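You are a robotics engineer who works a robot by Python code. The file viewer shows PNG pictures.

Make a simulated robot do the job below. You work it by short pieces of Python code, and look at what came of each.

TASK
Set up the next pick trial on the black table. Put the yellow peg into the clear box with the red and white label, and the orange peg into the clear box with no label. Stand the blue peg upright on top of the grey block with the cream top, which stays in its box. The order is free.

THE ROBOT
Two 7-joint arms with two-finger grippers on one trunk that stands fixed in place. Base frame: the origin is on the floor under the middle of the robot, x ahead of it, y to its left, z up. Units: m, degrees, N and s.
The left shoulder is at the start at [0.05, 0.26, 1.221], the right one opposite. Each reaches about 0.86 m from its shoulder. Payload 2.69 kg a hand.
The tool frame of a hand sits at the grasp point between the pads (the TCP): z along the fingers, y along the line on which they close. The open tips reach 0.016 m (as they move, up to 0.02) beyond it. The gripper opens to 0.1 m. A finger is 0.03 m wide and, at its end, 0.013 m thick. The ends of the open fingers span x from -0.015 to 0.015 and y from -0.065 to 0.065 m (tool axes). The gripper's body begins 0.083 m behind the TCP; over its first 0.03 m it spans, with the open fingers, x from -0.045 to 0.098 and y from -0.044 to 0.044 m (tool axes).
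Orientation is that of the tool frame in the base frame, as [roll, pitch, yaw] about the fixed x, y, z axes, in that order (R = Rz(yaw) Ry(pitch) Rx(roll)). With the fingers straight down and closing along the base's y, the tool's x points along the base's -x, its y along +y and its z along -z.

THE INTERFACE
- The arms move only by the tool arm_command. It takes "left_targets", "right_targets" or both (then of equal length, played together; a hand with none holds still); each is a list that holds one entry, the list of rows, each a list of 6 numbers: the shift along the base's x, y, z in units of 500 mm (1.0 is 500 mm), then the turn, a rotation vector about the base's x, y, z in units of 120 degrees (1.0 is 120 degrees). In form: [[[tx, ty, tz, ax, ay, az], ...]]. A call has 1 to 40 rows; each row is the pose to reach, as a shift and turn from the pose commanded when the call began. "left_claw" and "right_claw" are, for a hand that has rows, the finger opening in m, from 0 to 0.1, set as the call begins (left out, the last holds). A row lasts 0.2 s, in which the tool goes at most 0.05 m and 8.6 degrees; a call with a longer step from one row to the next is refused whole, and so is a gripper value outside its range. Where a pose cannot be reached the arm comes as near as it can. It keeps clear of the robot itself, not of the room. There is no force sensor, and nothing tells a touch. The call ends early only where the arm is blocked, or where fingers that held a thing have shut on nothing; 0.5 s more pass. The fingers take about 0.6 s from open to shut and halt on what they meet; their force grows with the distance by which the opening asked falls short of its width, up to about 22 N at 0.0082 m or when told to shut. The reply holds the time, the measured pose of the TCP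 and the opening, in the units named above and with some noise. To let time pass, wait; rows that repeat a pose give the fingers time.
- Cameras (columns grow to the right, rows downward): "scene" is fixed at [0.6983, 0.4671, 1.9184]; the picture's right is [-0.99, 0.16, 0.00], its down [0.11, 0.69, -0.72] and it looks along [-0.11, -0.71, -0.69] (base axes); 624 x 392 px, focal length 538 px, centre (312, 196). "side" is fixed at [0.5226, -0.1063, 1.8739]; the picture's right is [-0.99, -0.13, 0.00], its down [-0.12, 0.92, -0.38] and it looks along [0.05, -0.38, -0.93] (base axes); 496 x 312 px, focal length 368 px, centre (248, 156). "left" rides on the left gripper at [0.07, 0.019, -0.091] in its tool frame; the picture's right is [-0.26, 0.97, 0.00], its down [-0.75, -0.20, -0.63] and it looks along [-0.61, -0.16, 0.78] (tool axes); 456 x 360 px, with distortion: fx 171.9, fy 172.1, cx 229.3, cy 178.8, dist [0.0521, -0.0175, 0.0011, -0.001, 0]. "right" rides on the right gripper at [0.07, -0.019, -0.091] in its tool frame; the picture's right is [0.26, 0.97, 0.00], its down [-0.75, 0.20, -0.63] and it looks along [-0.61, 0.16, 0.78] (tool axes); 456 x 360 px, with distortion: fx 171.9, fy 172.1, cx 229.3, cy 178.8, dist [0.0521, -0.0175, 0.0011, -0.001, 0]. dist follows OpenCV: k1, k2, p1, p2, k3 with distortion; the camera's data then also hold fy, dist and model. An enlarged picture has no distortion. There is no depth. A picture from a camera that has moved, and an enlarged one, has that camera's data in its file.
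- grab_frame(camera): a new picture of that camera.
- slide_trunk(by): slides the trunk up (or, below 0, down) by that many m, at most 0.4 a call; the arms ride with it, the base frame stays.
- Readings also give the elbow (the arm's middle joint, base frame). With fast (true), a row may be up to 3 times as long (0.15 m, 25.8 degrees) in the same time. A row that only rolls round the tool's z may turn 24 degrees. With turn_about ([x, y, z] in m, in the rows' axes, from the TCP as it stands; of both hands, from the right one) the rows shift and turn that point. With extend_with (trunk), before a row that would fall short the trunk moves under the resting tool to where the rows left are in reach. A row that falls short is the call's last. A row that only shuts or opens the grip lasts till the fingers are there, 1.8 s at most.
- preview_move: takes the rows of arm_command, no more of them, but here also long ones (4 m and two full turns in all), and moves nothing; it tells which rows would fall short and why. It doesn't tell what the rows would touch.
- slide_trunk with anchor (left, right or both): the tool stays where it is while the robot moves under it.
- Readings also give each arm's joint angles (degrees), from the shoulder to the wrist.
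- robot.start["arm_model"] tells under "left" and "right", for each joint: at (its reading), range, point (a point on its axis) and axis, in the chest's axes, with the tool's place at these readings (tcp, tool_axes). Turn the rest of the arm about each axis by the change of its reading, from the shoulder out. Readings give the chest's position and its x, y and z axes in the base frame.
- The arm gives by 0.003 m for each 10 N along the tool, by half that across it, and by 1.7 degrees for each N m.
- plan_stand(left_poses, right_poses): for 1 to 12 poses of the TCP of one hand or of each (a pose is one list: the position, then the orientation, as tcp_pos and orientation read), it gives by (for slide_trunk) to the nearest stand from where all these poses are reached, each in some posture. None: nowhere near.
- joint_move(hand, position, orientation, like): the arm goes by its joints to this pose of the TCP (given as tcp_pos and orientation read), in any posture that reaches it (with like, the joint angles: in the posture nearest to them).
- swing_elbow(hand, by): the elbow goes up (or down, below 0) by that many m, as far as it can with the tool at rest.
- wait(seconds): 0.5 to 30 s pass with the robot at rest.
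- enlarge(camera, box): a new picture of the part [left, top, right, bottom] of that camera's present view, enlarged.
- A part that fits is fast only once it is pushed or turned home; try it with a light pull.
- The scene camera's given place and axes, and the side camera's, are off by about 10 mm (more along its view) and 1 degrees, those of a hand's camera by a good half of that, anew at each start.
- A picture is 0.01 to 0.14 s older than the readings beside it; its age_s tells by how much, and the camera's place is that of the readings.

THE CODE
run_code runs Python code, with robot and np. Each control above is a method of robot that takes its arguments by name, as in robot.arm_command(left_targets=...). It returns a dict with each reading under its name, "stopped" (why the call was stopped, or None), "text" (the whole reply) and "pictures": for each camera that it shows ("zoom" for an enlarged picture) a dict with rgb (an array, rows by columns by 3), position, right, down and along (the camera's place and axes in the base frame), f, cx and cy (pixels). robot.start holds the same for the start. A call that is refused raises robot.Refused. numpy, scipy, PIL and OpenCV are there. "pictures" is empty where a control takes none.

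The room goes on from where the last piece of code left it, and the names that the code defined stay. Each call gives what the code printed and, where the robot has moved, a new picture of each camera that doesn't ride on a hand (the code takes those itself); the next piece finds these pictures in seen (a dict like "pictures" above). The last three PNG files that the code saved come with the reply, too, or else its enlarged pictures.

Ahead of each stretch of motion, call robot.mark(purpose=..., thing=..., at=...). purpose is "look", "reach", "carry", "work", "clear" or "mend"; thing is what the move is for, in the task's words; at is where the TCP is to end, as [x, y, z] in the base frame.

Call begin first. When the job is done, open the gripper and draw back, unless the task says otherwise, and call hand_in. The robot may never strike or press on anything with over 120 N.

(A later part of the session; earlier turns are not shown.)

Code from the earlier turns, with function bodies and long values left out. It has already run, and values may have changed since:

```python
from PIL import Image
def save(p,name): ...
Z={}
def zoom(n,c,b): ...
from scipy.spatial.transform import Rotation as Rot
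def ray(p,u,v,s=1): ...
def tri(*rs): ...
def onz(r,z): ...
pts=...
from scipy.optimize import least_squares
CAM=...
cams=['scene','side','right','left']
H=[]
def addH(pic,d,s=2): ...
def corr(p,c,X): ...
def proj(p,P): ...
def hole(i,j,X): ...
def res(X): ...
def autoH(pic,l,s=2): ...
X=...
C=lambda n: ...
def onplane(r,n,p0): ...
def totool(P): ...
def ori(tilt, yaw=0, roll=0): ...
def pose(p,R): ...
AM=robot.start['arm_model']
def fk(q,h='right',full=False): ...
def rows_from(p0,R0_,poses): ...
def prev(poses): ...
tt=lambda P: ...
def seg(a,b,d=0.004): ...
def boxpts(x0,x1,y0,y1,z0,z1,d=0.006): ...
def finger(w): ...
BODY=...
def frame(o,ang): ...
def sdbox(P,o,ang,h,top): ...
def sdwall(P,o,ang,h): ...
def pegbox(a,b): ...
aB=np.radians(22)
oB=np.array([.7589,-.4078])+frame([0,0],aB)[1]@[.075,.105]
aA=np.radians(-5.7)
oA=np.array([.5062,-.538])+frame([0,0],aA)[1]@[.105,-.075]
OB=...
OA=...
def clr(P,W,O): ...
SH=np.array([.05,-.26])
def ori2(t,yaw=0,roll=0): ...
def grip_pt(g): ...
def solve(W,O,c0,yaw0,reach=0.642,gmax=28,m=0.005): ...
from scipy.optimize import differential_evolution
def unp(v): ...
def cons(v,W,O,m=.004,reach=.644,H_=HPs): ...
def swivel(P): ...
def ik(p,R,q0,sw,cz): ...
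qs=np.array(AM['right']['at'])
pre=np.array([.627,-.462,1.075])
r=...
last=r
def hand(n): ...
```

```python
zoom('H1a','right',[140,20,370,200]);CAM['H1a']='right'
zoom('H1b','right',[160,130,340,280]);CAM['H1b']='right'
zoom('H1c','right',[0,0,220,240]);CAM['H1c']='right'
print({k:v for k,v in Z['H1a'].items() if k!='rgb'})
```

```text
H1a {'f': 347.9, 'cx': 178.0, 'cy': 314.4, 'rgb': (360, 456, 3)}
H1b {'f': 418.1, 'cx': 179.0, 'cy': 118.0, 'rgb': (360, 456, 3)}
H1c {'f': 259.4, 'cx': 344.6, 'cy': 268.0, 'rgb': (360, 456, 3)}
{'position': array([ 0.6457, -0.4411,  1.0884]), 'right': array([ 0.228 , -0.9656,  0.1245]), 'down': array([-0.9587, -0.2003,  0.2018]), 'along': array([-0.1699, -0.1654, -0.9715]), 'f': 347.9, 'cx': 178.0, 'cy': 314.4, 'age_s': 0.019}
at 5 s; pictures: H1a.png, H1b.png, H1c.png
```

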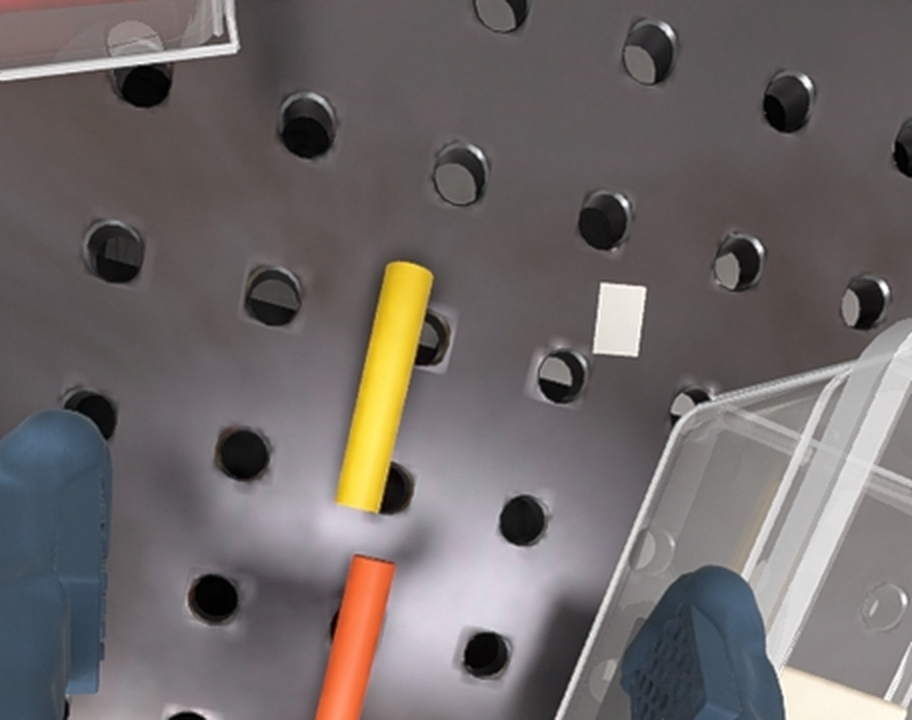

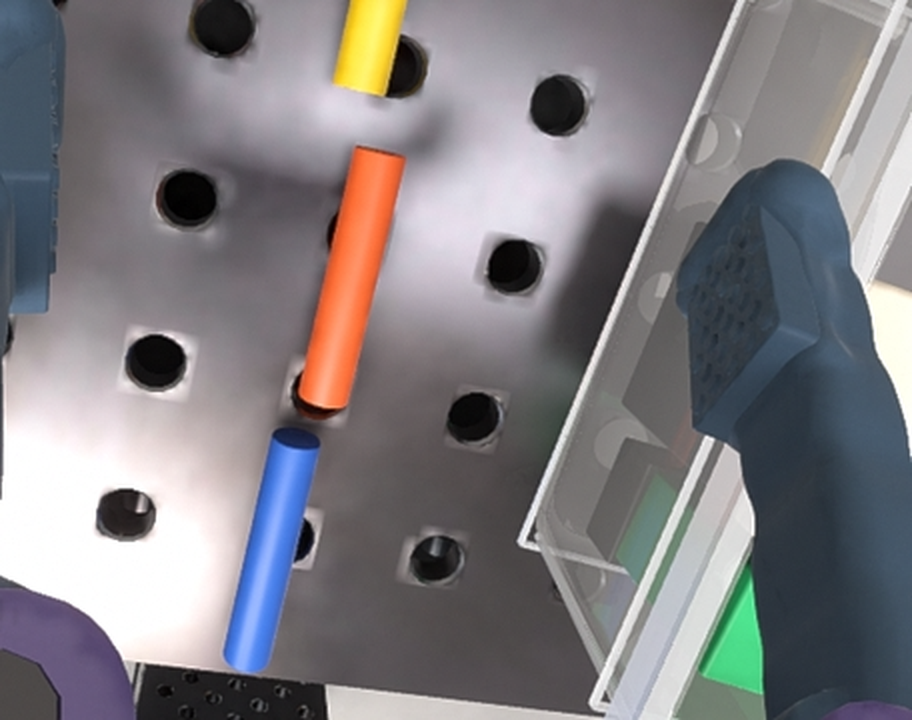

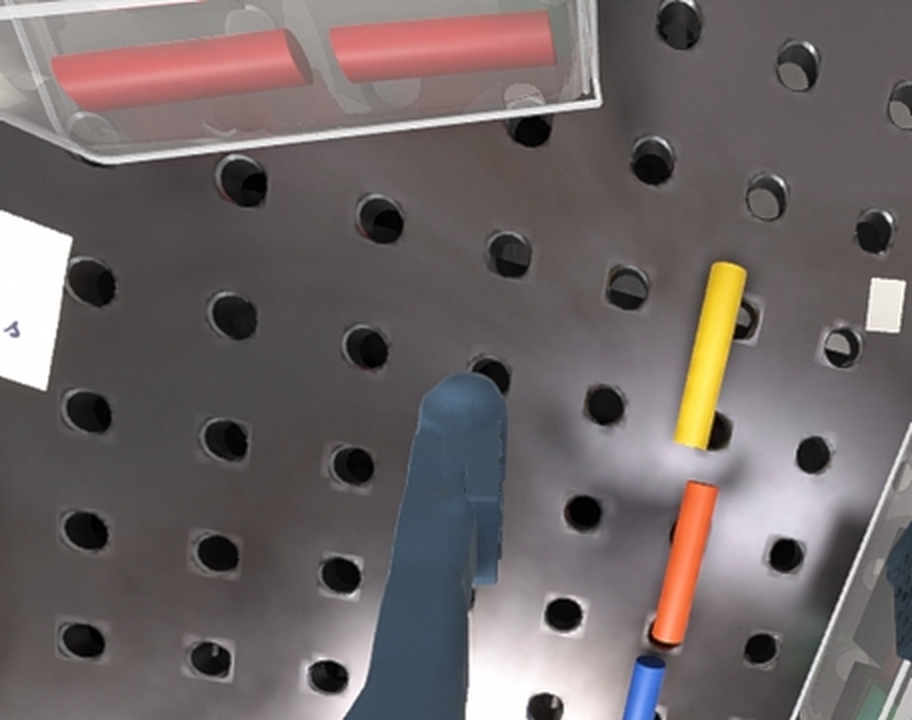

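```python
autoH('H1a',[(307,124),(461,174),(605,220),(739,262),(865,302),(649,52),(789,101),(114,251),(273,296),(561,376),(243,454),(522,520),(214,598),(486,653)])
autoH('H1b',[(223,26),(558,104),(188,198),(514,265),(156,361),(474,417),(126,513),(436,559)])
autoH('H1c',[(241,181),(380,219),(509,255),(628,288),(91,281),(232,315),(365,347),(86,411),(224,439),(352,466),(84,531),(216,553),(340,575),(82,640),(210,659),(328,677),(604,405),(583,513),(563,614),(653,160),(798,65)])
GRP={'R1':'r0','R2':'r0','H1a':'h1','H1b':'h1','H1c':'h1','H1':'h1'}
def corr2(n,X):
    q=corr(Z[n],CAM[n],X)
    if n in GRP and GRP[n] in GL:
        k=29+6*GL.index(GRP[n]);q['position']=q['position']+X[k:k+3];D=Rot.from_rotvec(X[k+3:k+6])
        for a in('right','down','along'):q[a]=D.apply(q[a])
    return q
def res2(X):
    r=[]
    for pic in sorted(set(h[0] for h in H)):
        a=np.array([h[1:] for h in H if h[0]==pic])
        r.append(((proj(corr2(pic,X),hole(a[:,0],a[:,1],X))-a[:,2:])/0.6).ravel())
    for k,c in enumerate(cams):
        f=1 if k<2 else 0.55
        r.append(X[5+6*k:8+6*k]/(np.array([.006,.006,.01])*f)); r.append(X[8+6*k:11+6*k]/(np.radians(0.6)*f))
    r.append((X[29:].reshape(-1,6)/([.0006]*3+[.002]*3)).ravel())
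    r.append([(X[4]-0.05)/1e-5]);return np.concatenate(r)
GL=[]
def refit():
    global X
    for h in H:
        if h[0] in GRP and GRP[h[0]] not in GL: GL.append(GRP[h[0]]);X=np.r_[X,np.zeros(6)]
    s=least_squares(res2,X,x_scale=0.01);X=s.x;sd=np.sqrt(np.diag(np.linalg.inv(s.jac.T@s.jac)))
    print(X[:5],sd[:5],s.cost,len(H));print((X[5:].reshape(-1,6)*[1000,1000,1000,57.3,57.3,57.3]).round(2))
refit();C=lambda n:corr2(n,X)
hp={'y0':('H1a',(410,268)),'y1':('H1a',(358,506)),'o0':('H1b',(381,150)),'o1':('H1b',(323,402)),'b0':('H1b',(296,439)),'b1':('H1b',(246,662))}
PG={}
for k,(a,b) in list(pts.items())[:6]:
    PG[k],e=tri(ray(C('sideP'),*a,2),ray(C('sceneP'),*b,2),ray(C(hp[k][0]),*hp[k][1],2));print(k,PG[k],e)
print('dia',np.linalg.norm(onz(ray(C('H1b'),357,148,2),PG['o0'][2])-onz(ray(C('H1b'),405,154,2),PG['o0'][2])))
for n in('H1a','H1b','H1c'):print(Z[n]['position'])
```

```text
[ 0.4996 -0.424   0.8482 -0.0008  0.05  ] [0.0009 0.0006 0.0029 0.0028 0.    ] 59.56332888858732 168
[[ 6.97  2.89  4.85 -0.27 -0.1   0.72]
 [ 4.13  1.47 -5.71  0.49 -0.07  0.5 ]
 [-4.99  2.08 -0.41 -0.1  -0.66  0.08]
 [ 0.07 -3.48 -1.68 -0.11  0.05 -0.  ]
 [ 0.22 -0.1  -0.22 -0.06  0.08 -0.02]
 [-0.01  0.04  0.3   0.01  0.11 -0.04]]
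y0 [ 0.7155 -0.4638  0.857 ] [0.0004 0.0001 0.0005]
y1 [ 0.6408 -0.4648  0.8551] [0.0001 0.0004 0.0004]
o0 [ 0.6256 -0.4742  0.8559] [0.0003 0.0002 0.0003]
o1 [ 0.55   -0.4742  0.8563] [0.0004 0.0004 0.0008]
b0 [ 0.5365 -0.469   0.8559] [0.0002 0.0003 0.0004]
b1 [ 0.4614 -0.4688  0.8571] [0.0005 0.0007 0.001 ]
dia 0.01377621871571599
[ 0.6457 -0.4411  1.0884]
[ 0.6457 -0.4411  1.0884]
[ 0.6457 -0.4411  1.0884]
at 5 s; pictures: none, as the robot has not moved
```

```python
from scipy.spatial.transform import Slerp
from scipy.ndimage import gaussian_filter1d
def state(n=3):
    rs=[robot.grab_frame(camera='right') for _ in range(n)]
    if 'right_tcp_pos' not in rs[0]: rs=[last]
    return np.mean([r['right_tcp_pos'] for r in rs],0),Rot.from_euler('xyz',[r['right_orientation'] for r in rs],degrees=True).mean()
def path(p0,R0_,wps,v=0.042,w=7.8,blend=0.5,end=0.25,start=0.4):
    P=np.array([p0]+[x[0] for x in wps],float);Rs=Rot.concatenate([R0_]+[x[1] for x in wps])
    def lens(P,Rs): return np.maximum(np.maximum(np.linalg.norm(np.diff(P,axis=0),axis=1)/v,np.degrees((Rs[1:]*Rs[:-1].inv()).magnitude())/w),1e-9)
    S=np.r_[0,np.cumsum(lens(P,Rs))];u=np.linspace(0,S[-1],600)
    Q=np.c_[np.stack([np.interp(u,S,P[:,k]) for k in range(3)],1),(Slerp(S,Rs)(u)*R0_.inv()).as_rotvec()]
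    if len(wps)>1:
        E=np.vstack([2*Q[0]-Q[:0:-1],Q,2*Q[-1]-Q[-2::-1]]);Q=gaussian_filter1d(E,blend/(u[1]),axis=0)[599:1199]
    Rq=Rot.from_rotvec(Q[:,3:])*R0_;S=np.r_[0,np.cumsum(lens(Q[:,:3],Rq))]
    sp=np.minimum(1,np.minimum(np.sqrt(start**2+0.7*S),np.sqrt((end*.5)**2+end*1.2*(S[-1]-S))))
    t=np.r_[0,np.cumsum(np.diff(S)/((sp[1:]+sp[:-1])/2))];n=int(np.ceil(t[-1]))
    Qs=np.stack([np.interp(np.linspace(0,t[-1],n+1)[1:],t,Q[:,k]) for k in range(6)],1)
    return [(q[:3],Rot.from_rotvec(q[3:])*R0_) for q in Qs]
def show(r): print({k:r[k] for k in('stopped','clock','right_tcp_pos','right_orientation','right_finger_gap','right_joint angles','right_elbow','chest position')})
def go(wps,claw=None,dry=False,**kw):
    global CMD,last
    ps=path(*CMD,wps,**kw);rows=[[list(map(float,x)) for x in rows_from(*CMD,ps)]]
    if dry: print(len(ps),robot.preview_move(right_targets=rows)['text']);return ps
    last=robot.arm_command(right_targets=rows,**({} if claw is None else {'right_claw':claw}));show(last)
    CMD=(np.array(ps[-1][0]),ps[-1][1])
    e=np.array(last['right_tcp_pos'])-CMD[0];print('err mm',(e*1000).round(1))
    if last['stopped'] or np.linalg.norm(e)>0.004: print(last['text']);raise RuntimeError('off')
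    return ps
def grip(w):
    global last
    last=robot.arm_command(right_targets=[[[0.]*6]],right_claw=w);show(last)
CMD=state();print(CMD[0],CMD[1].as_euler('xyz',degrees=True))
Ty=np.array([.6753,-.4643,.8725]);Ry=ori2(28,0.7)
go([(Ty,Ry)],dry=True)
go([(Ty,Ry)],claw=0.045)
zoom('H2a','right',[150,60,340,230]);CAM['H2a']='right';GRP['H2a']='h2'
zoom('S3','scene',[225,205,305,260]);CAM['S3']='scene'
hand('H2');GRP['H2']='h2'
```

```text
[ 0.6275 -0.4611  0.9757] [179.8 -28.2   0.1]
6 every row is in reach
{'stopped': None, 'clock': 6.9, 'right_tcp_pos': [0.6742, -0.4646, 0.8715], 'right_orientation': [179.9, -27.9, 0.6], 'right_finger_gap': 0.0452, 'right_joint angles': [83.2, 52.8, -90.9, 64.5, -97.5, 55.2, 13.6], 'right_elbow': [0.2636, -0.512, 1.0948], 'chest position': [0.0003, 0.0004, 1.121]}
err mm [-1.1 -0.3 -1. ]
H2a {'f': 369.3, 'cx': 195.1, 'cy': 250.4, 'rgb': (360, 456, 3)}
S3 {'f': 3838.1, 'cx': 647.0, 'cy': -64.1, 'rgb': (392, 624, 3)}
at 7 s; pictures: scene, side, H2a.png, S3.png, H2.png
```

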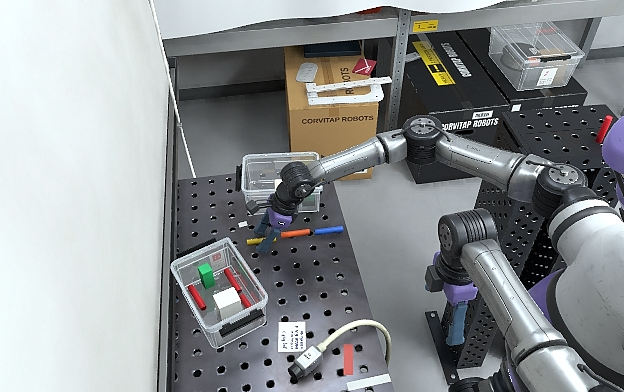

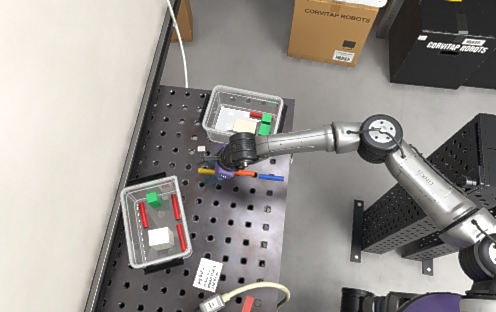

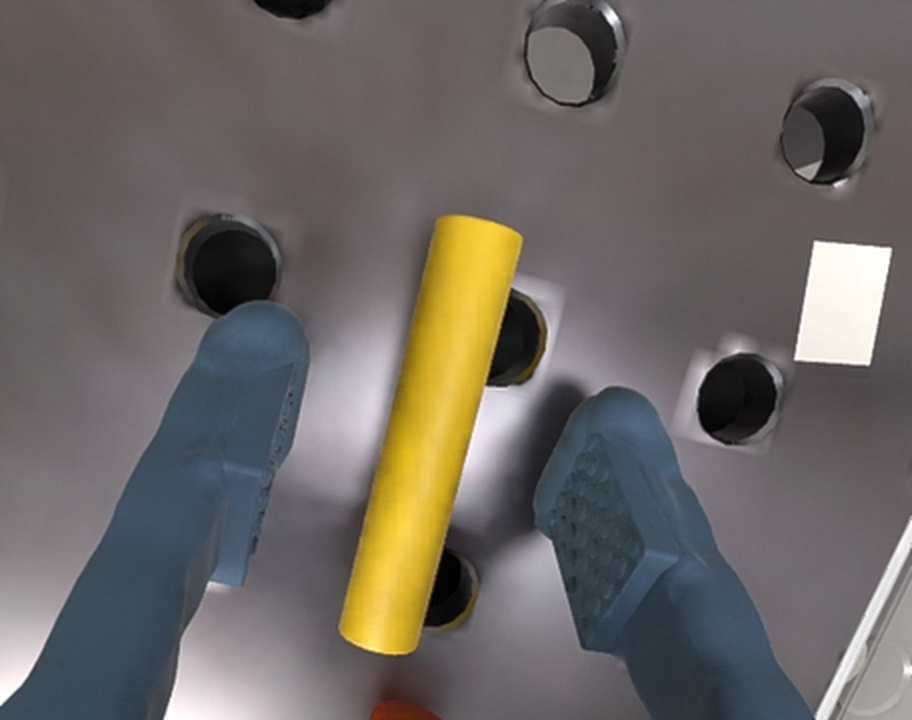

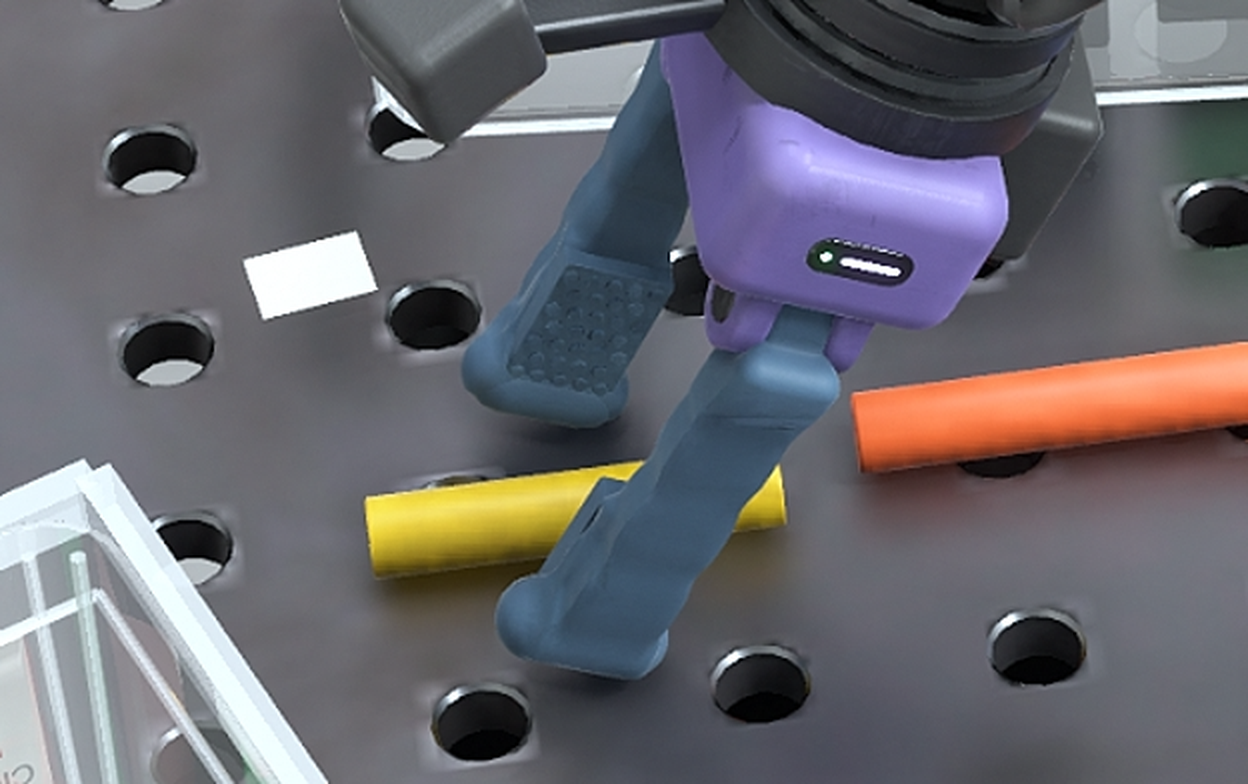

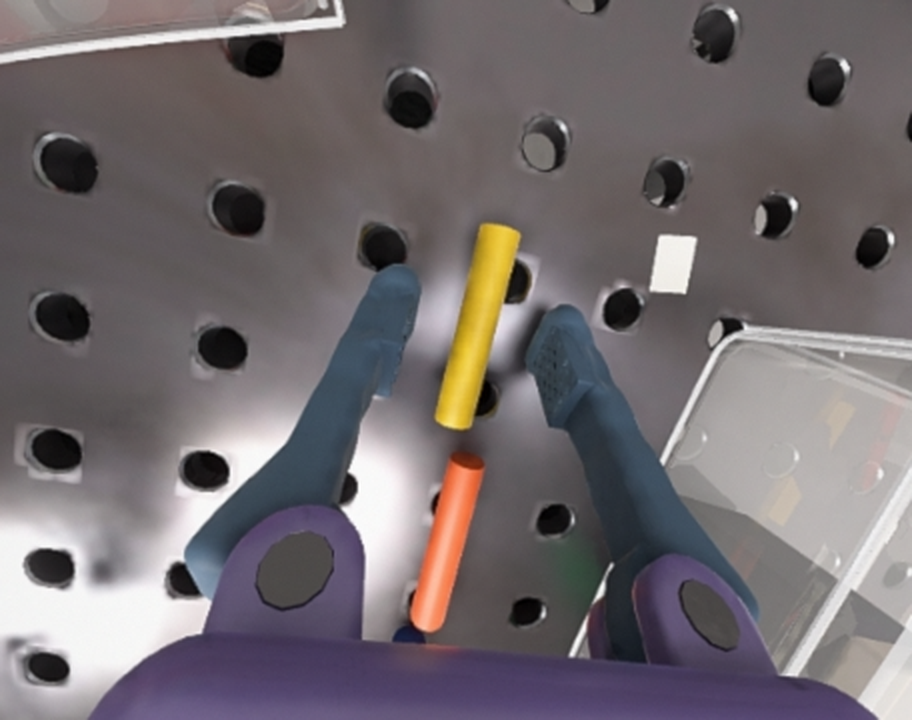

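```python
autoH('H2a',[(229,267),(575,50),(827,131),(740,398)])
print(state()[0])
grip(0.0)
zoom('H3a','right',[150,60,340,230]);CAM['H3a']='right';GRP['H3a']='h3'
zoom('S4','scene',[225,205,305,260]);CAM['S4']='scene'
Typ=np.array([.7905,-.309,.906]);Ryp=ori2(28.4,-13,6.5)
wpsY=[(Ty+[0,0,.115],Ry),(Typ+[-.006,0,.085],Ryp)]
ps=go(wpsY,dry=True)
ps2=go(wpsY+[(Typ,Ryp)],dry=True)
for p,R_ in ps: print(p)
```

```text
[ 0.6742 -0.4646  0.8715]
{'stopped': None, 'clock': 7.7, 'right_tcp_pos': [0.6737, -0.4643, 0.8714], 'right_orientation': [-179.9, -27.7, 0.6], 'right_finger_gap': 0.0149, 'right_joint angles': [83.2, 52.7, -90.8, 64.3, -97.3, 55.5, 13.5], 'right_elbow': [0.2626, -0.5093, 1.0956], 'chest position': [0.0003, 0.0004, 1.1209]}
H3a {'f': 369.3, 'cx': 195.1, 'cy': 250.4, 'rgb': (360, 456, 3)}
S4 {'f': 3838.1, 'cx': 647.0, 'cy': -64.1, 'rgb': (392, 624, 3)}
11 every row is in reach
12 every row is in reach
[ 0.6753 -0.4643  0.8939]
[ 0.6753 -0.4643  0.9274]
[ 0.6764 -0.4627  0.9656]
[ 0.6922 -0.4403  0.9872]
[ 0.7139 -0.4094  0.9887]
[ 0.7332 -0.382   0.9894]
[ 0.7495 -0.3588  0.9899]
[ 0.7627 -0.34    0.9903]
[ 0.773  -0.3254  0.9906]
[ 0.7802 -0.315   0.9909]
[ 0.7845 -0.309   0.991 ]
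at 8 s; pictures: scene, side, H3a.png, S4.png
```

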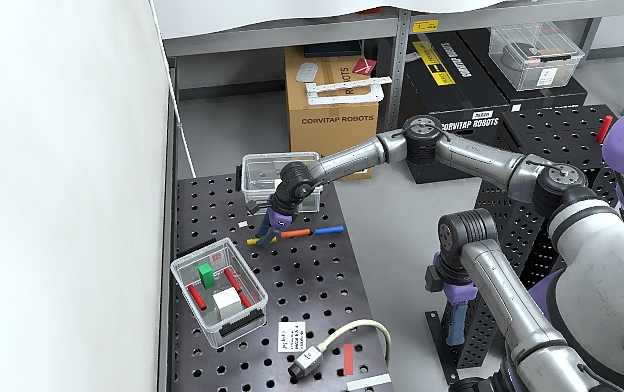

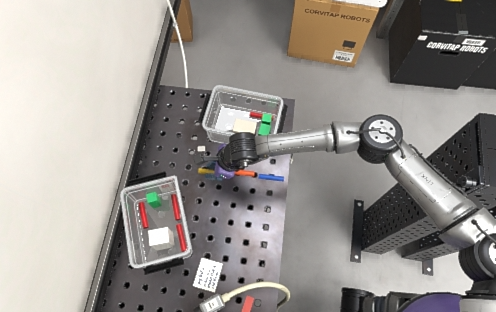

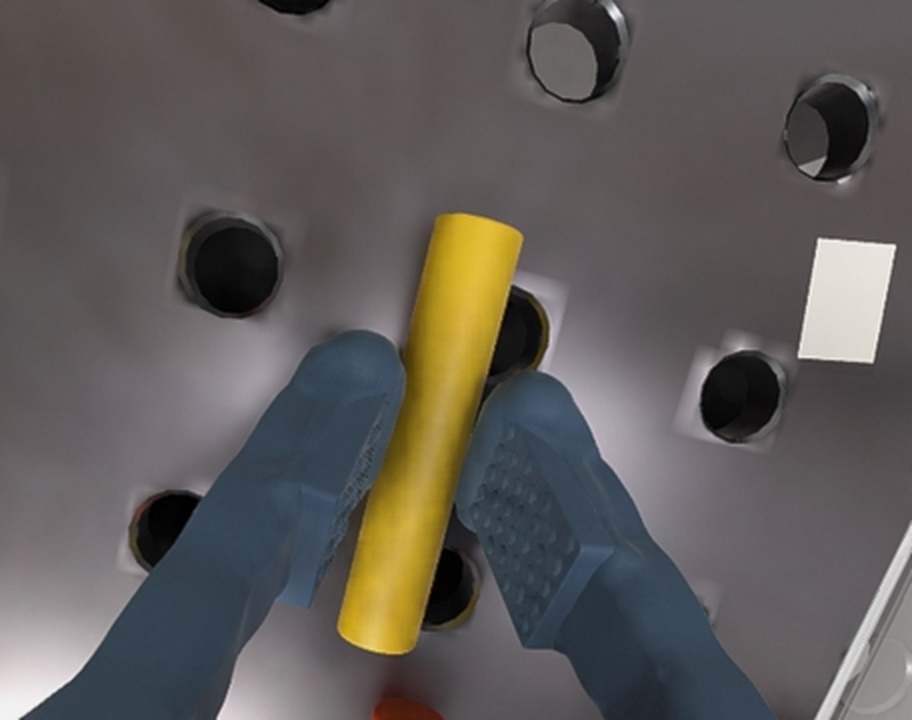

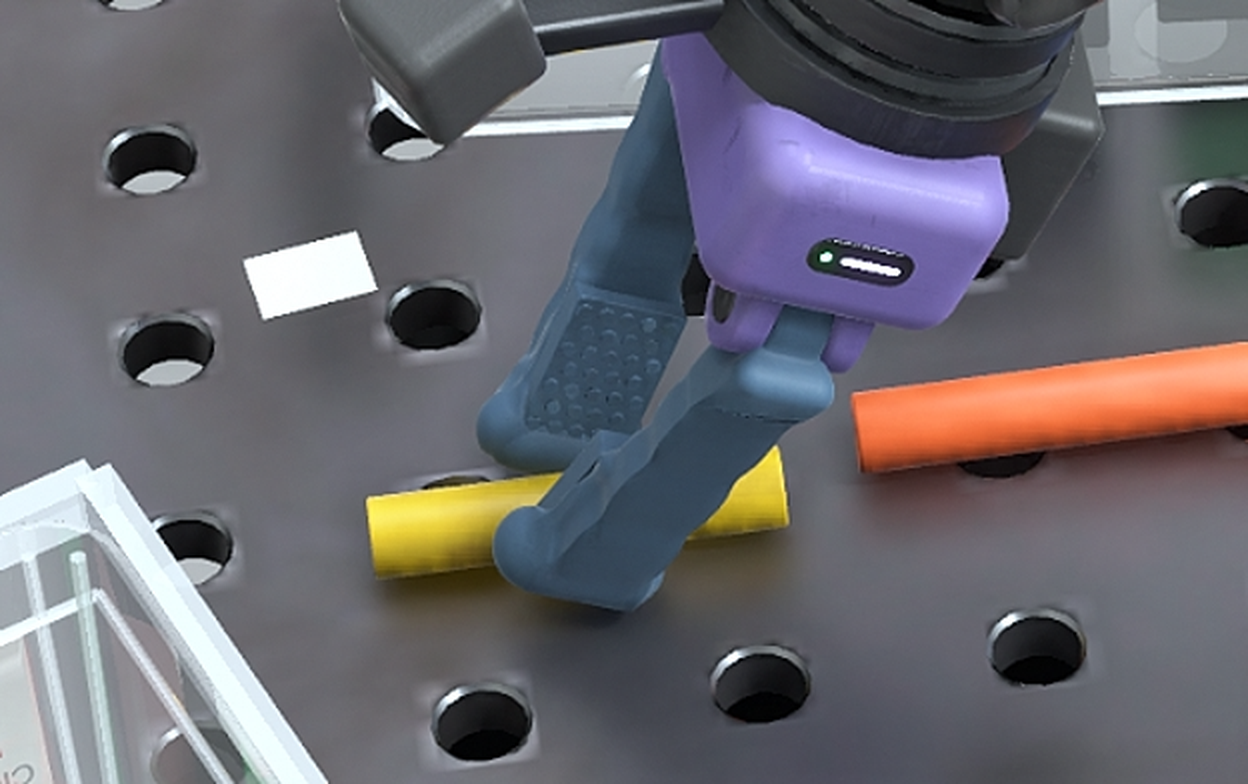

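```python
robot.mark(purpose='carry',thing='yellow peg',at=Typ.tolist())
go([(Ty+[0,0.005,.12],Ry),(Typ+[-.012,-.008,.09],Ryp),(Typ+[-.003,0,.055],Ryp)],start=0.2,blend=0.5)
hand('H4');GRP['H4']='h4'
zoom('H4a','right',[100,50,400,330]);CAM['H4a']='right';GRP['H4a']='h4'
zoom('S5','scene',[160,200,300,350]);CAM['S5']='scene'
```

```text
{'stopped': None, 'clock': 10.3, 'right_tcp_pos': [0.7867, -0.3087, 0.9587], 'right_orientation': [-172.6, -28.1, -16.2], 'right_finger_gap': 0.0149, 'right_joint angles': [91.5, 18.5, -89.2, 29.0, -96.6, 63.5, 26.3], 'right_elbow': [0.3676, -0.3466, 1.129], 'chest position': [-0.0006, -0.0003, 1.1197]}
err mm [-0.8  0.3 -2.3]
H4a {'f': 226.9, 'cx': 201.8, 'cy': 166.3, 'rgb': (360, 456, 3)}
S5 {'f': 1407.3, 'cx': 526.3, 'cy': -10.5, 'rgb': (392, 624, 3)}
at 10 s; pictures: scene, side, H4.png, H4a.png, S5.png
```

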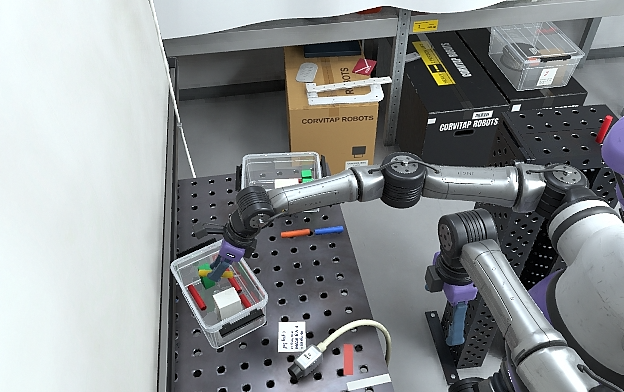

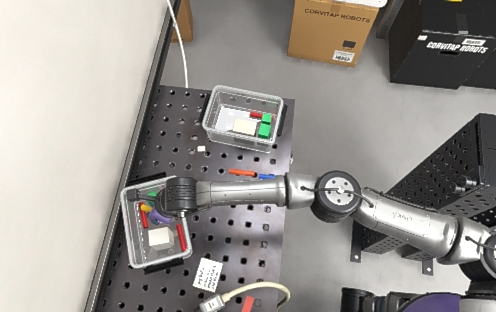

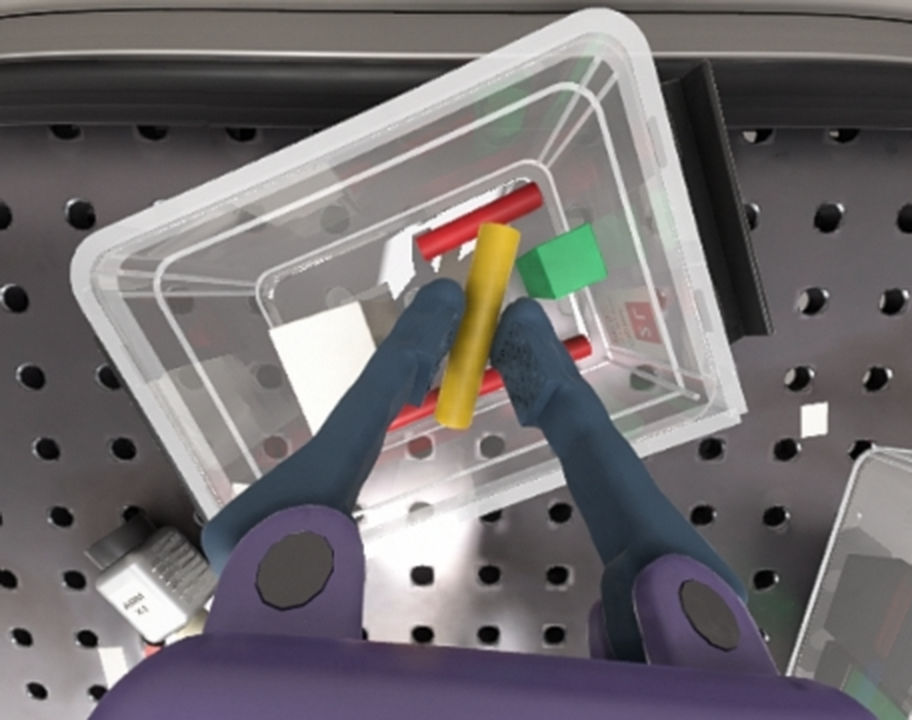

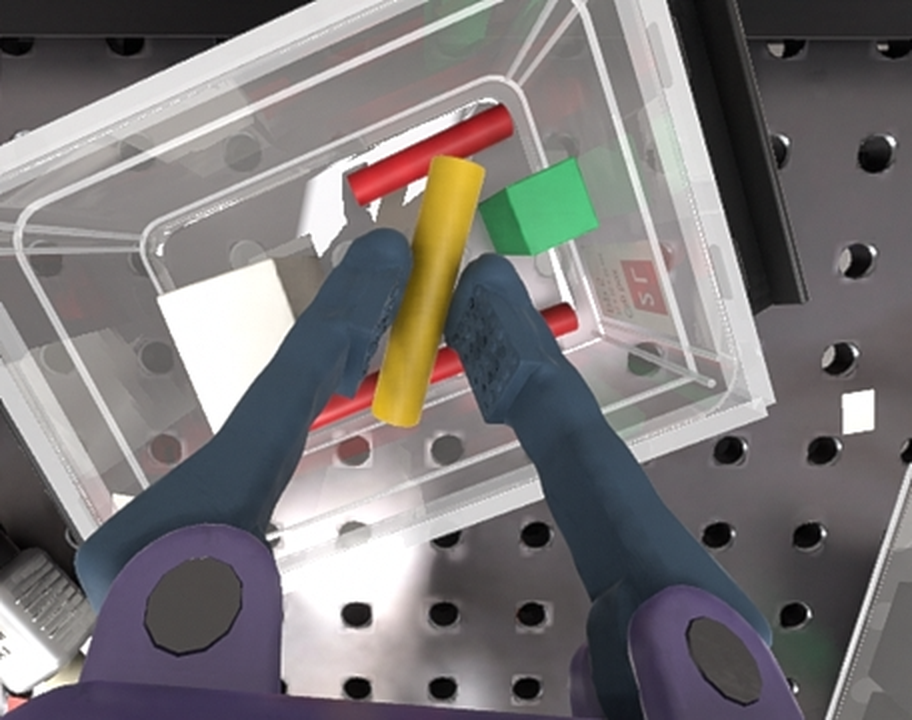

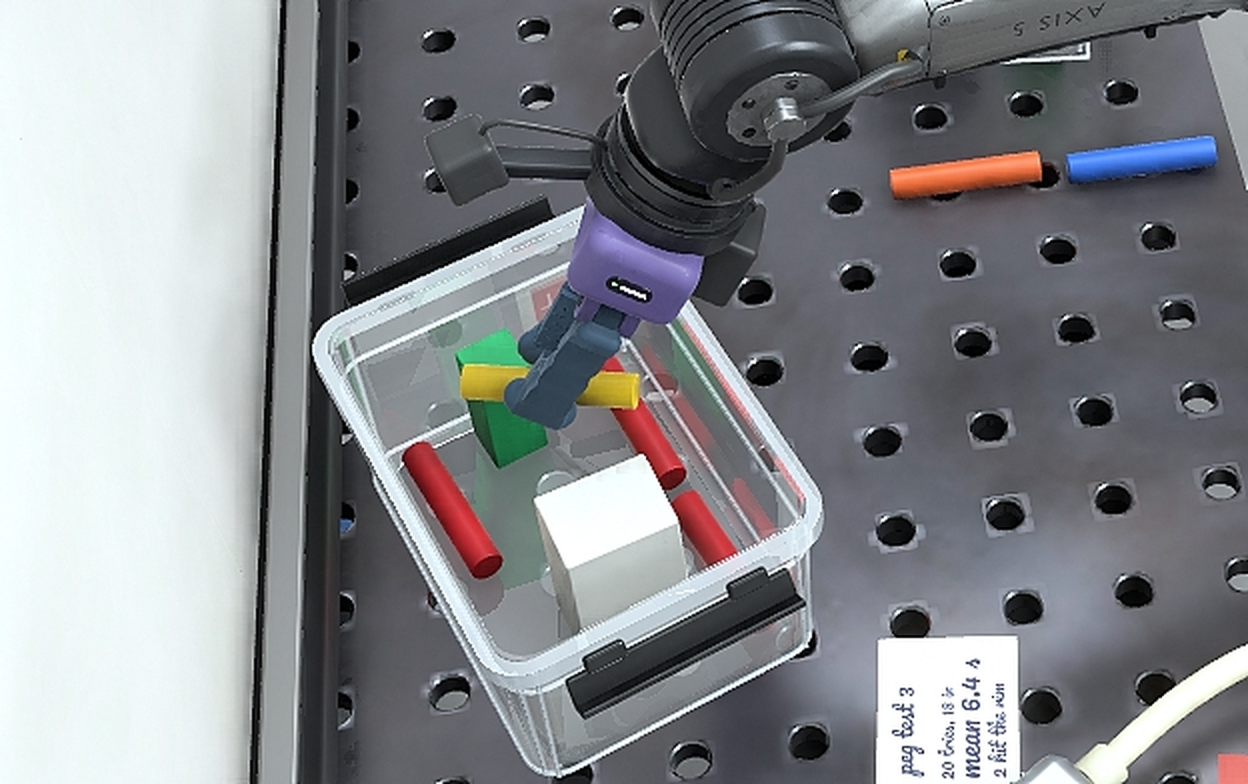

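```python
autoH('H4a',[(877,152),(857,260),(840,358),(823,450),(729,450),(808,535),(718,535),(794,615),(537,535),(531,615),(444,615),(356,615),(527,688),(442,688),(357,688)])
refit()
for nm,a,b,h in [('rimcorner',(442,44),(322,22),(775,412)),('green tl',(276,146),(230,112),(574,156)),('green tr',(329,135),(259,98),(598,226)),('green near far',(286,184),(244,136),(506,189)),('green near near',(338,172),(274,124),(532,254)),('white tl',(288,353),(275,197),(273,258)),('white bl',(294,439),(294,237),(158,297)),('red1a',(246,196),(207,170),(508,119)),('red1b',(275,337),(247,236),(353,190)),('red2a',(431,151),(316,121),(573,317))]:
    print(nm,*tri(ray(C('sideB'),*a,2),ray(C('sceneB'),*b,1),ray(C('H4a'),*h,2)))
print('red2b',tri(ray(C('sideB'),456,291,2),ray(C('sceneB'),355,184,1)))
print('white tr',tri(ray(C('sideB'),396,335,2),ray(C('sceneB'),338,171,1)))
MB=frame([0,0],aB)[1]
print('near rim outer/inner in box frame',[((onz(ray(C('H4a'),*a,2),.947)[:2]-oB)@MB) for a in [(765,417),(625,466),(545,495),(420,538),(530,477),(615,447),(700,417)]])
Tn,Rn=state();print(Tn)
e0=tri(ray(C('H4a'),459,163,2),ray(C('S5'),463,381,2));e1=tri(ray(C('H4a'),396,418,2),ray(C('S5'),638,392,2));print(e0,e1)
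E=Rn.inv().apply(np.array([e0[0],e1[0]])-Tn);print(E)
```

```text
[ 0.4999 -0.4243  0.8487 -0.0014  0.05  ] [0.0009 0.0005 0.0029 0.0023 0.    ] 65.65299806887124 187
[[ 6.07  2.39  4.73 -0.26 -0.08  0.75]
 [ 3.78  1.03 -5.98  0.5  -0.06  0.54]
 [-4.92  2.5  -0.43 -0.1  -0.72  0.14]
 [ 0.05 -2.9  -1.62 -0.12  0.02  0.02]
 [ 0.23 -0.15 -0.16 -0.07  0.08  0.01]
 [ 0.51 -0.22  0.61 -0.02  0.07 -0.02]
 [-0.38  0.53  0.37  0.04  0.03 -0.05]
 [-0.18 -0.21 -0.76  0.01  0.01 -0.  ]]
rimcorner [ 0.7572 -0.4103  0.9473] [0.0004 0.0006 0.0003]
green tl [ 0.8355 -0.36    0.9123] [0.0008 0.0002 0.0009]
green tr [ 0.8121 -0.3693  0.9127] [0.0007 0.0006 0.0005]
green near far [ 0.8265 -0.3406  0.9063] [0.004  0.0011 0.003 ]
green near near [ 0.8037 -0.3512  0.9029] [0.0035 0.0013 0.0023]
white tl [ 0.8016 -0.2604  0.9305] [0.0004 0.0003 0.0002]
white bl [ 0.7896 -0.2231  0.9308] [0.0007 0.0004 0.0004]
red1a [ 0.8616 -0.3473  0.8603] [0.0001 0.0002 0.0003]
red1b [ 0.8311 -0.2787  0.8611] [0.0007 0.0007 0.0005]
red2a [ 0.7734 -0.3815  0.861 ] [0.0003 0.0005 0.0006]
red2b (array([ 0.7467, -0.3123,  0.8618]), array([0.0001, 0.0001]))
white tr (array([ 0.7545, -0.2748,  0.9311]), array([0.0001, 0.0001]))
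near rim outer/inner in box frame [array([-0.0784, -0.1042]), array([-0.0778, -0.0611]), array([-0.0778, -0.0356]), array([-0.077 ,  0.0053]), array([-0.0705, -0.0332]), array([-0.0708, -0.0601]), array([-0.0712, -0.0863])]
[ 0.7867 -0.3087  0.9587]
(array([ 0.8276, -0.3162,  0.9447]), array([0.0003, 0.0003])) (array([ 0.7537, -0.2987,  0.9429]), array([0.0002, 0.0002]))
[[ 0.0299 -0.0001  0.0321]
 [-0.0379 -0.0007 -0.0022]]
at 10 s; pictures: none, as the robot has not moved
```

```python
print([onz(ray(C('H4a'),*a,2),.9125) for a in [(574,156),(598,226),(506,189),(532,254)]])
dd=np.array([-.0018,-.0021])
WB2=(oB+dd+[-.0004,0],aB,[.075,.105]);WA2=(oA+dd,aA,[.105,.075])
OB2=[(np.array(o[0])+dd,*o[1:]) for o in OB];OA2=[(np.array(o[0])+dd,*o[1:]) for o in OA]
print(OB2[0])
HPr=np.vstack([BODY,finger(.015),finger(.025)]);HPr=HPr[(HPr[:,2]>-.1)&(HPr[:,0]<.05)]
def cons2(v,W,O,E,m=.004,mf=.003,reach=.645):
    T=v[:3];R=ori2(v[3],v[4],v[5]);e=T+R.apply(E);ax=e[0]-e[1];ax/=np.linalg.norm(ax)
    n=np.array([-ax[1],ax[0],0]);F=np.vstack([seg(e[0]+k*n*.0075,e[1]+k*n*.0075,.008) for k in(-1,1)]);F[:,2]=.86
    wr=T+R.apply([0,0,-.205])
    return np.r_[clr(T+R.apply(HPr),W,O)-m,clr(F,W,O)-mf,reach-np.linalg.norm(wr-[*SH,1.12]),e[:,2].min()-.861],e
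def obj(v):
    c,e=cons2(v,WB2,OB2[:5],E);return e[:,2].mean()+10*np.maximum(-c,0).sum()
s=differential_evolution(obj,[(.775,.81),(-.325,-.29),(.88,.92),(22,36),(-40,5),(-15,20)],popsize=10,maxiter=90,seed=2,polish=False,tol=1e-6)
print(s.x,*cons2(s.x,WB2,OB2[:5],E,0,0))
print(*cons2(np.r_[Typ,28.4,-13,6.5],WB2,OB2[:5],E,0,0))
```

```text
[array([ 0.8356, -0.359 ,  0.9125]), array([ 0.8124, -0.369 ,  0.9125]), array([ 0.8248, -0.3363,  0.9125]), array([ 0.8027, -0.3464,  0.9125])]
(array([ 0.8192, -0.3536]), np.float64(0.3665191429188092), [0.013, 0.013], 0.912)
[  0.7901  -0.3106   0.9021  28.4053 -15.1523   4.0669] [0.004  0.0046 0.0041 0.0278 0.019  0.0407 0.0232 0.0093 0.0181 0.005
 0.003  0.0108 0.0001 0.0251] [[ 0.8306 -0.3204  0.8881]
 [ 0.7574 -0.2999  0.8861]]
[0.0059 0.0064 0.0055 0.031  0.0225 0.0428 0.0239 0.0131 0.017  0.003
 0.004  0.011  0.0014 0.0291] [[ 0.8314 -0.3167  0.8921]
 [ 0.7576 -0.2989  0.8901]]
at 10 s; pictures: none, as the robot has not moved
```

```python
Typ=np.array([.7901,-.3103,.9025]);Ryp=ori2(28.6,-15,4.3)
off=CMD[0]-Tn
go([(Typ+off,Ryp)],dry=True)
go([(Typ+off,Ryp)],end=0.15)
zoom('H5a','right',[100,50,400,330]);CAM['H5a']='right';GRP['H5a']='h5'
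zoom('S6','scene',[165,225,285,335]);CAM['S6']='scene'
Tn,Rn=state();print(Tn,clr(Tn+Rn.apply(HPr),WB2,OB2),Tn+Rn.apply(E))
```

```text
4 every row is in reach
{'stopped': None, 'clock': 11.5, 'right_tcp_pos': [0.7919, -0.3137, 0.9045], 'right_orientation': [-174.8, -28.2, -17.4], 'right_finger_gap': 0.0149, 'right_joint angles': [86.9, 14.3, -90.3, 21.6, -97.8, 59.1, 25.8], 'right_elbow': [0.374, -0.321, 1.104], 'chest position': [-0.0007, -0.0005, 1.1197]}
err mm [ 1.  -3.1 -0.3]
H5a {'f': 226.9, 'cx': 201.8, 'cy': 166.3, 'rgb': (360, 456, 3)}
S6 {'f': 1919.0, 'cx': 622.0, 'cy': -103.3, 'rgb': (392, 624, 3)}
[ 0.7919 -0.3137  0.9045] [0.0059 0.0011 0.0083 0.0297 0.0209 0.0439 0.0412 0.0646] [[ 0.8324 -0.3233  0.8905]
 [ 0.7592 -0.303   0.8886]]
at 12 s; pictures: scene, side, H5a.png, S6.png
```

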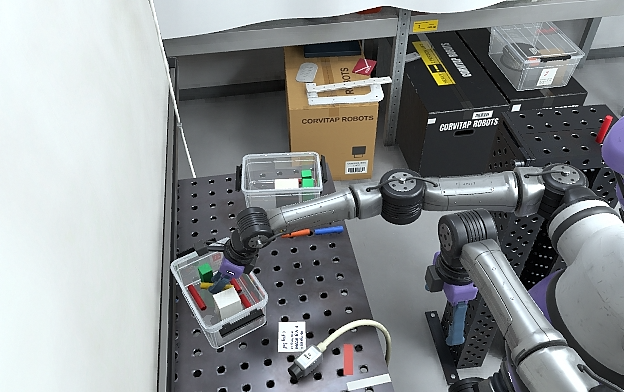

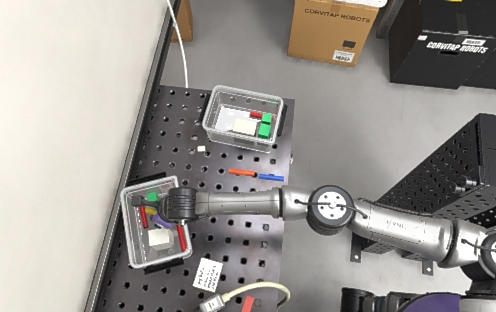

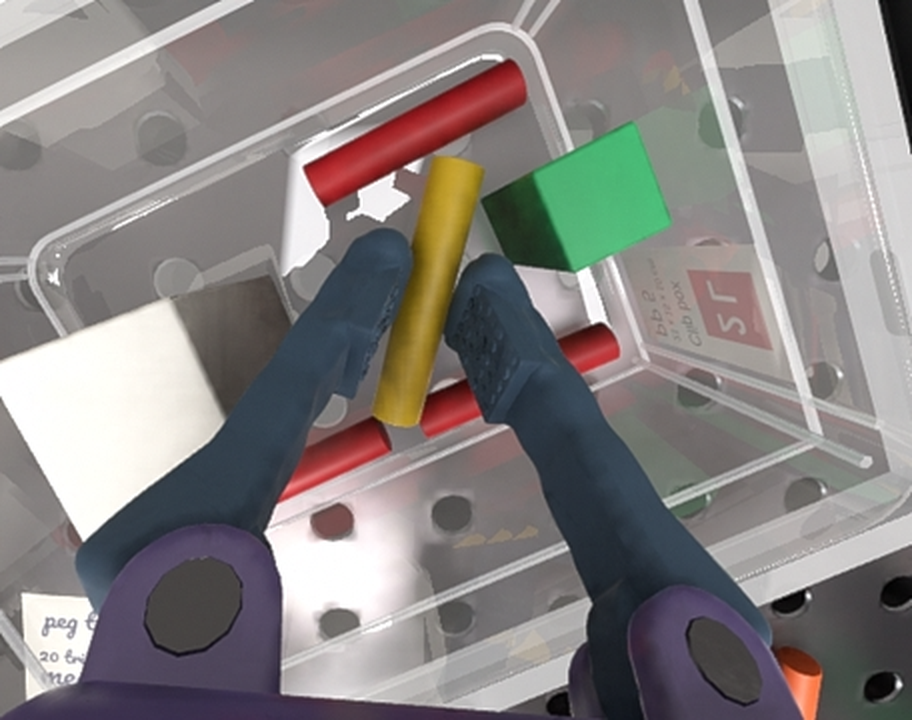

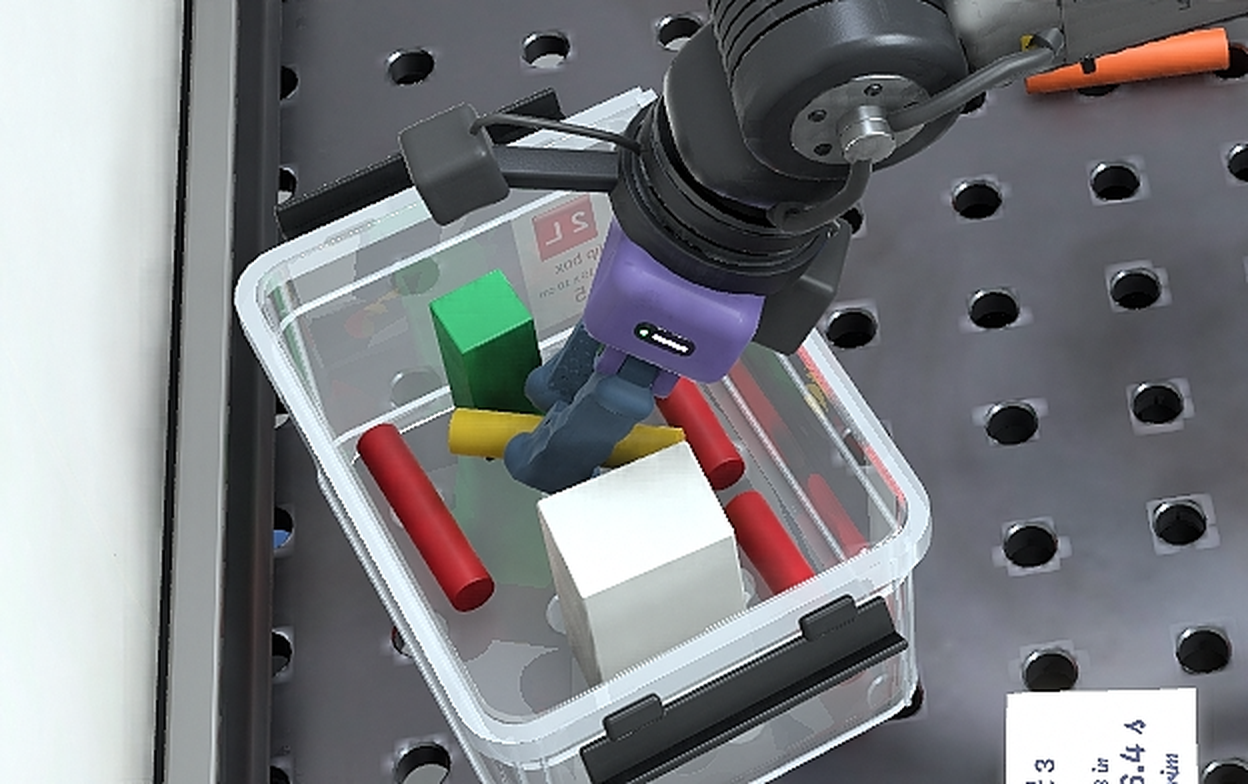

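```python
up=CMD[0]+[-.016,.003,.08]
robot.mark(purpose='clear',thing='yellow peg',at=up.tolist())
grip(0.022)
zoom('H6a','right',[100,50,400,330]);CAM['H6a']='right'
go([(up,CMD[1])],end=0.6)
zoom('H7a','right',[100,50,400,330]);CAM['H7a']='right'
zoom('S7','scene',[165,225,285,335]);CAM['S7']='scene'
```

```text
{'stopped': None, 'clock': 12.3, 'right_tcp_pos': [0.7907, -0.312, 0.9042], 'right_orientation': [-175.0, -28.2, -17.5], 'right_finger_gap': 0.0227, 'right_joint angles': [86.9, 14.7, -90.5, 22.6, -98.0, 59.1, 26.3], 'right_elbow': [0.3727, -0.3229, 1.1077], 'chest position': [-0.0008, -0.0004, 1.1197]}
H6a {'f': 226.9, 'cx': 201.8, 'cy': 166.3, 'rgb': (360, 456, 3)}
{'stopped': None, 'clock': 13.6, 'right_tcp_pos': [0.7768, -0.3078, 0.984], 'right_orientation': [-175.0, -28.2, -17.5], 'right_finger_gap': 0.0227, 'right_joint angles': [94.3, 21.0, -91.0, 35.8, -99.1, 67.0, 32.8], 'right_elbow': [0.363, -0.3603, 1.1434], 'chest position': [-0.0007, -0.0004, 1.1197]}
err mm [ 1.9 -0.2 -0.8]
H7a {'f': 226.9, 'cx': 201.8, 'cy': 166.3, 'rgb': (360, 456, 3)}
S7 {'f': 1919.0, 'cx': 622.0, 'cy': -103.3, 'rgb': (392, 624, 3)}
at 14 s; pictures: scene, side, H6a.png, H7a.png, S7.png
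```

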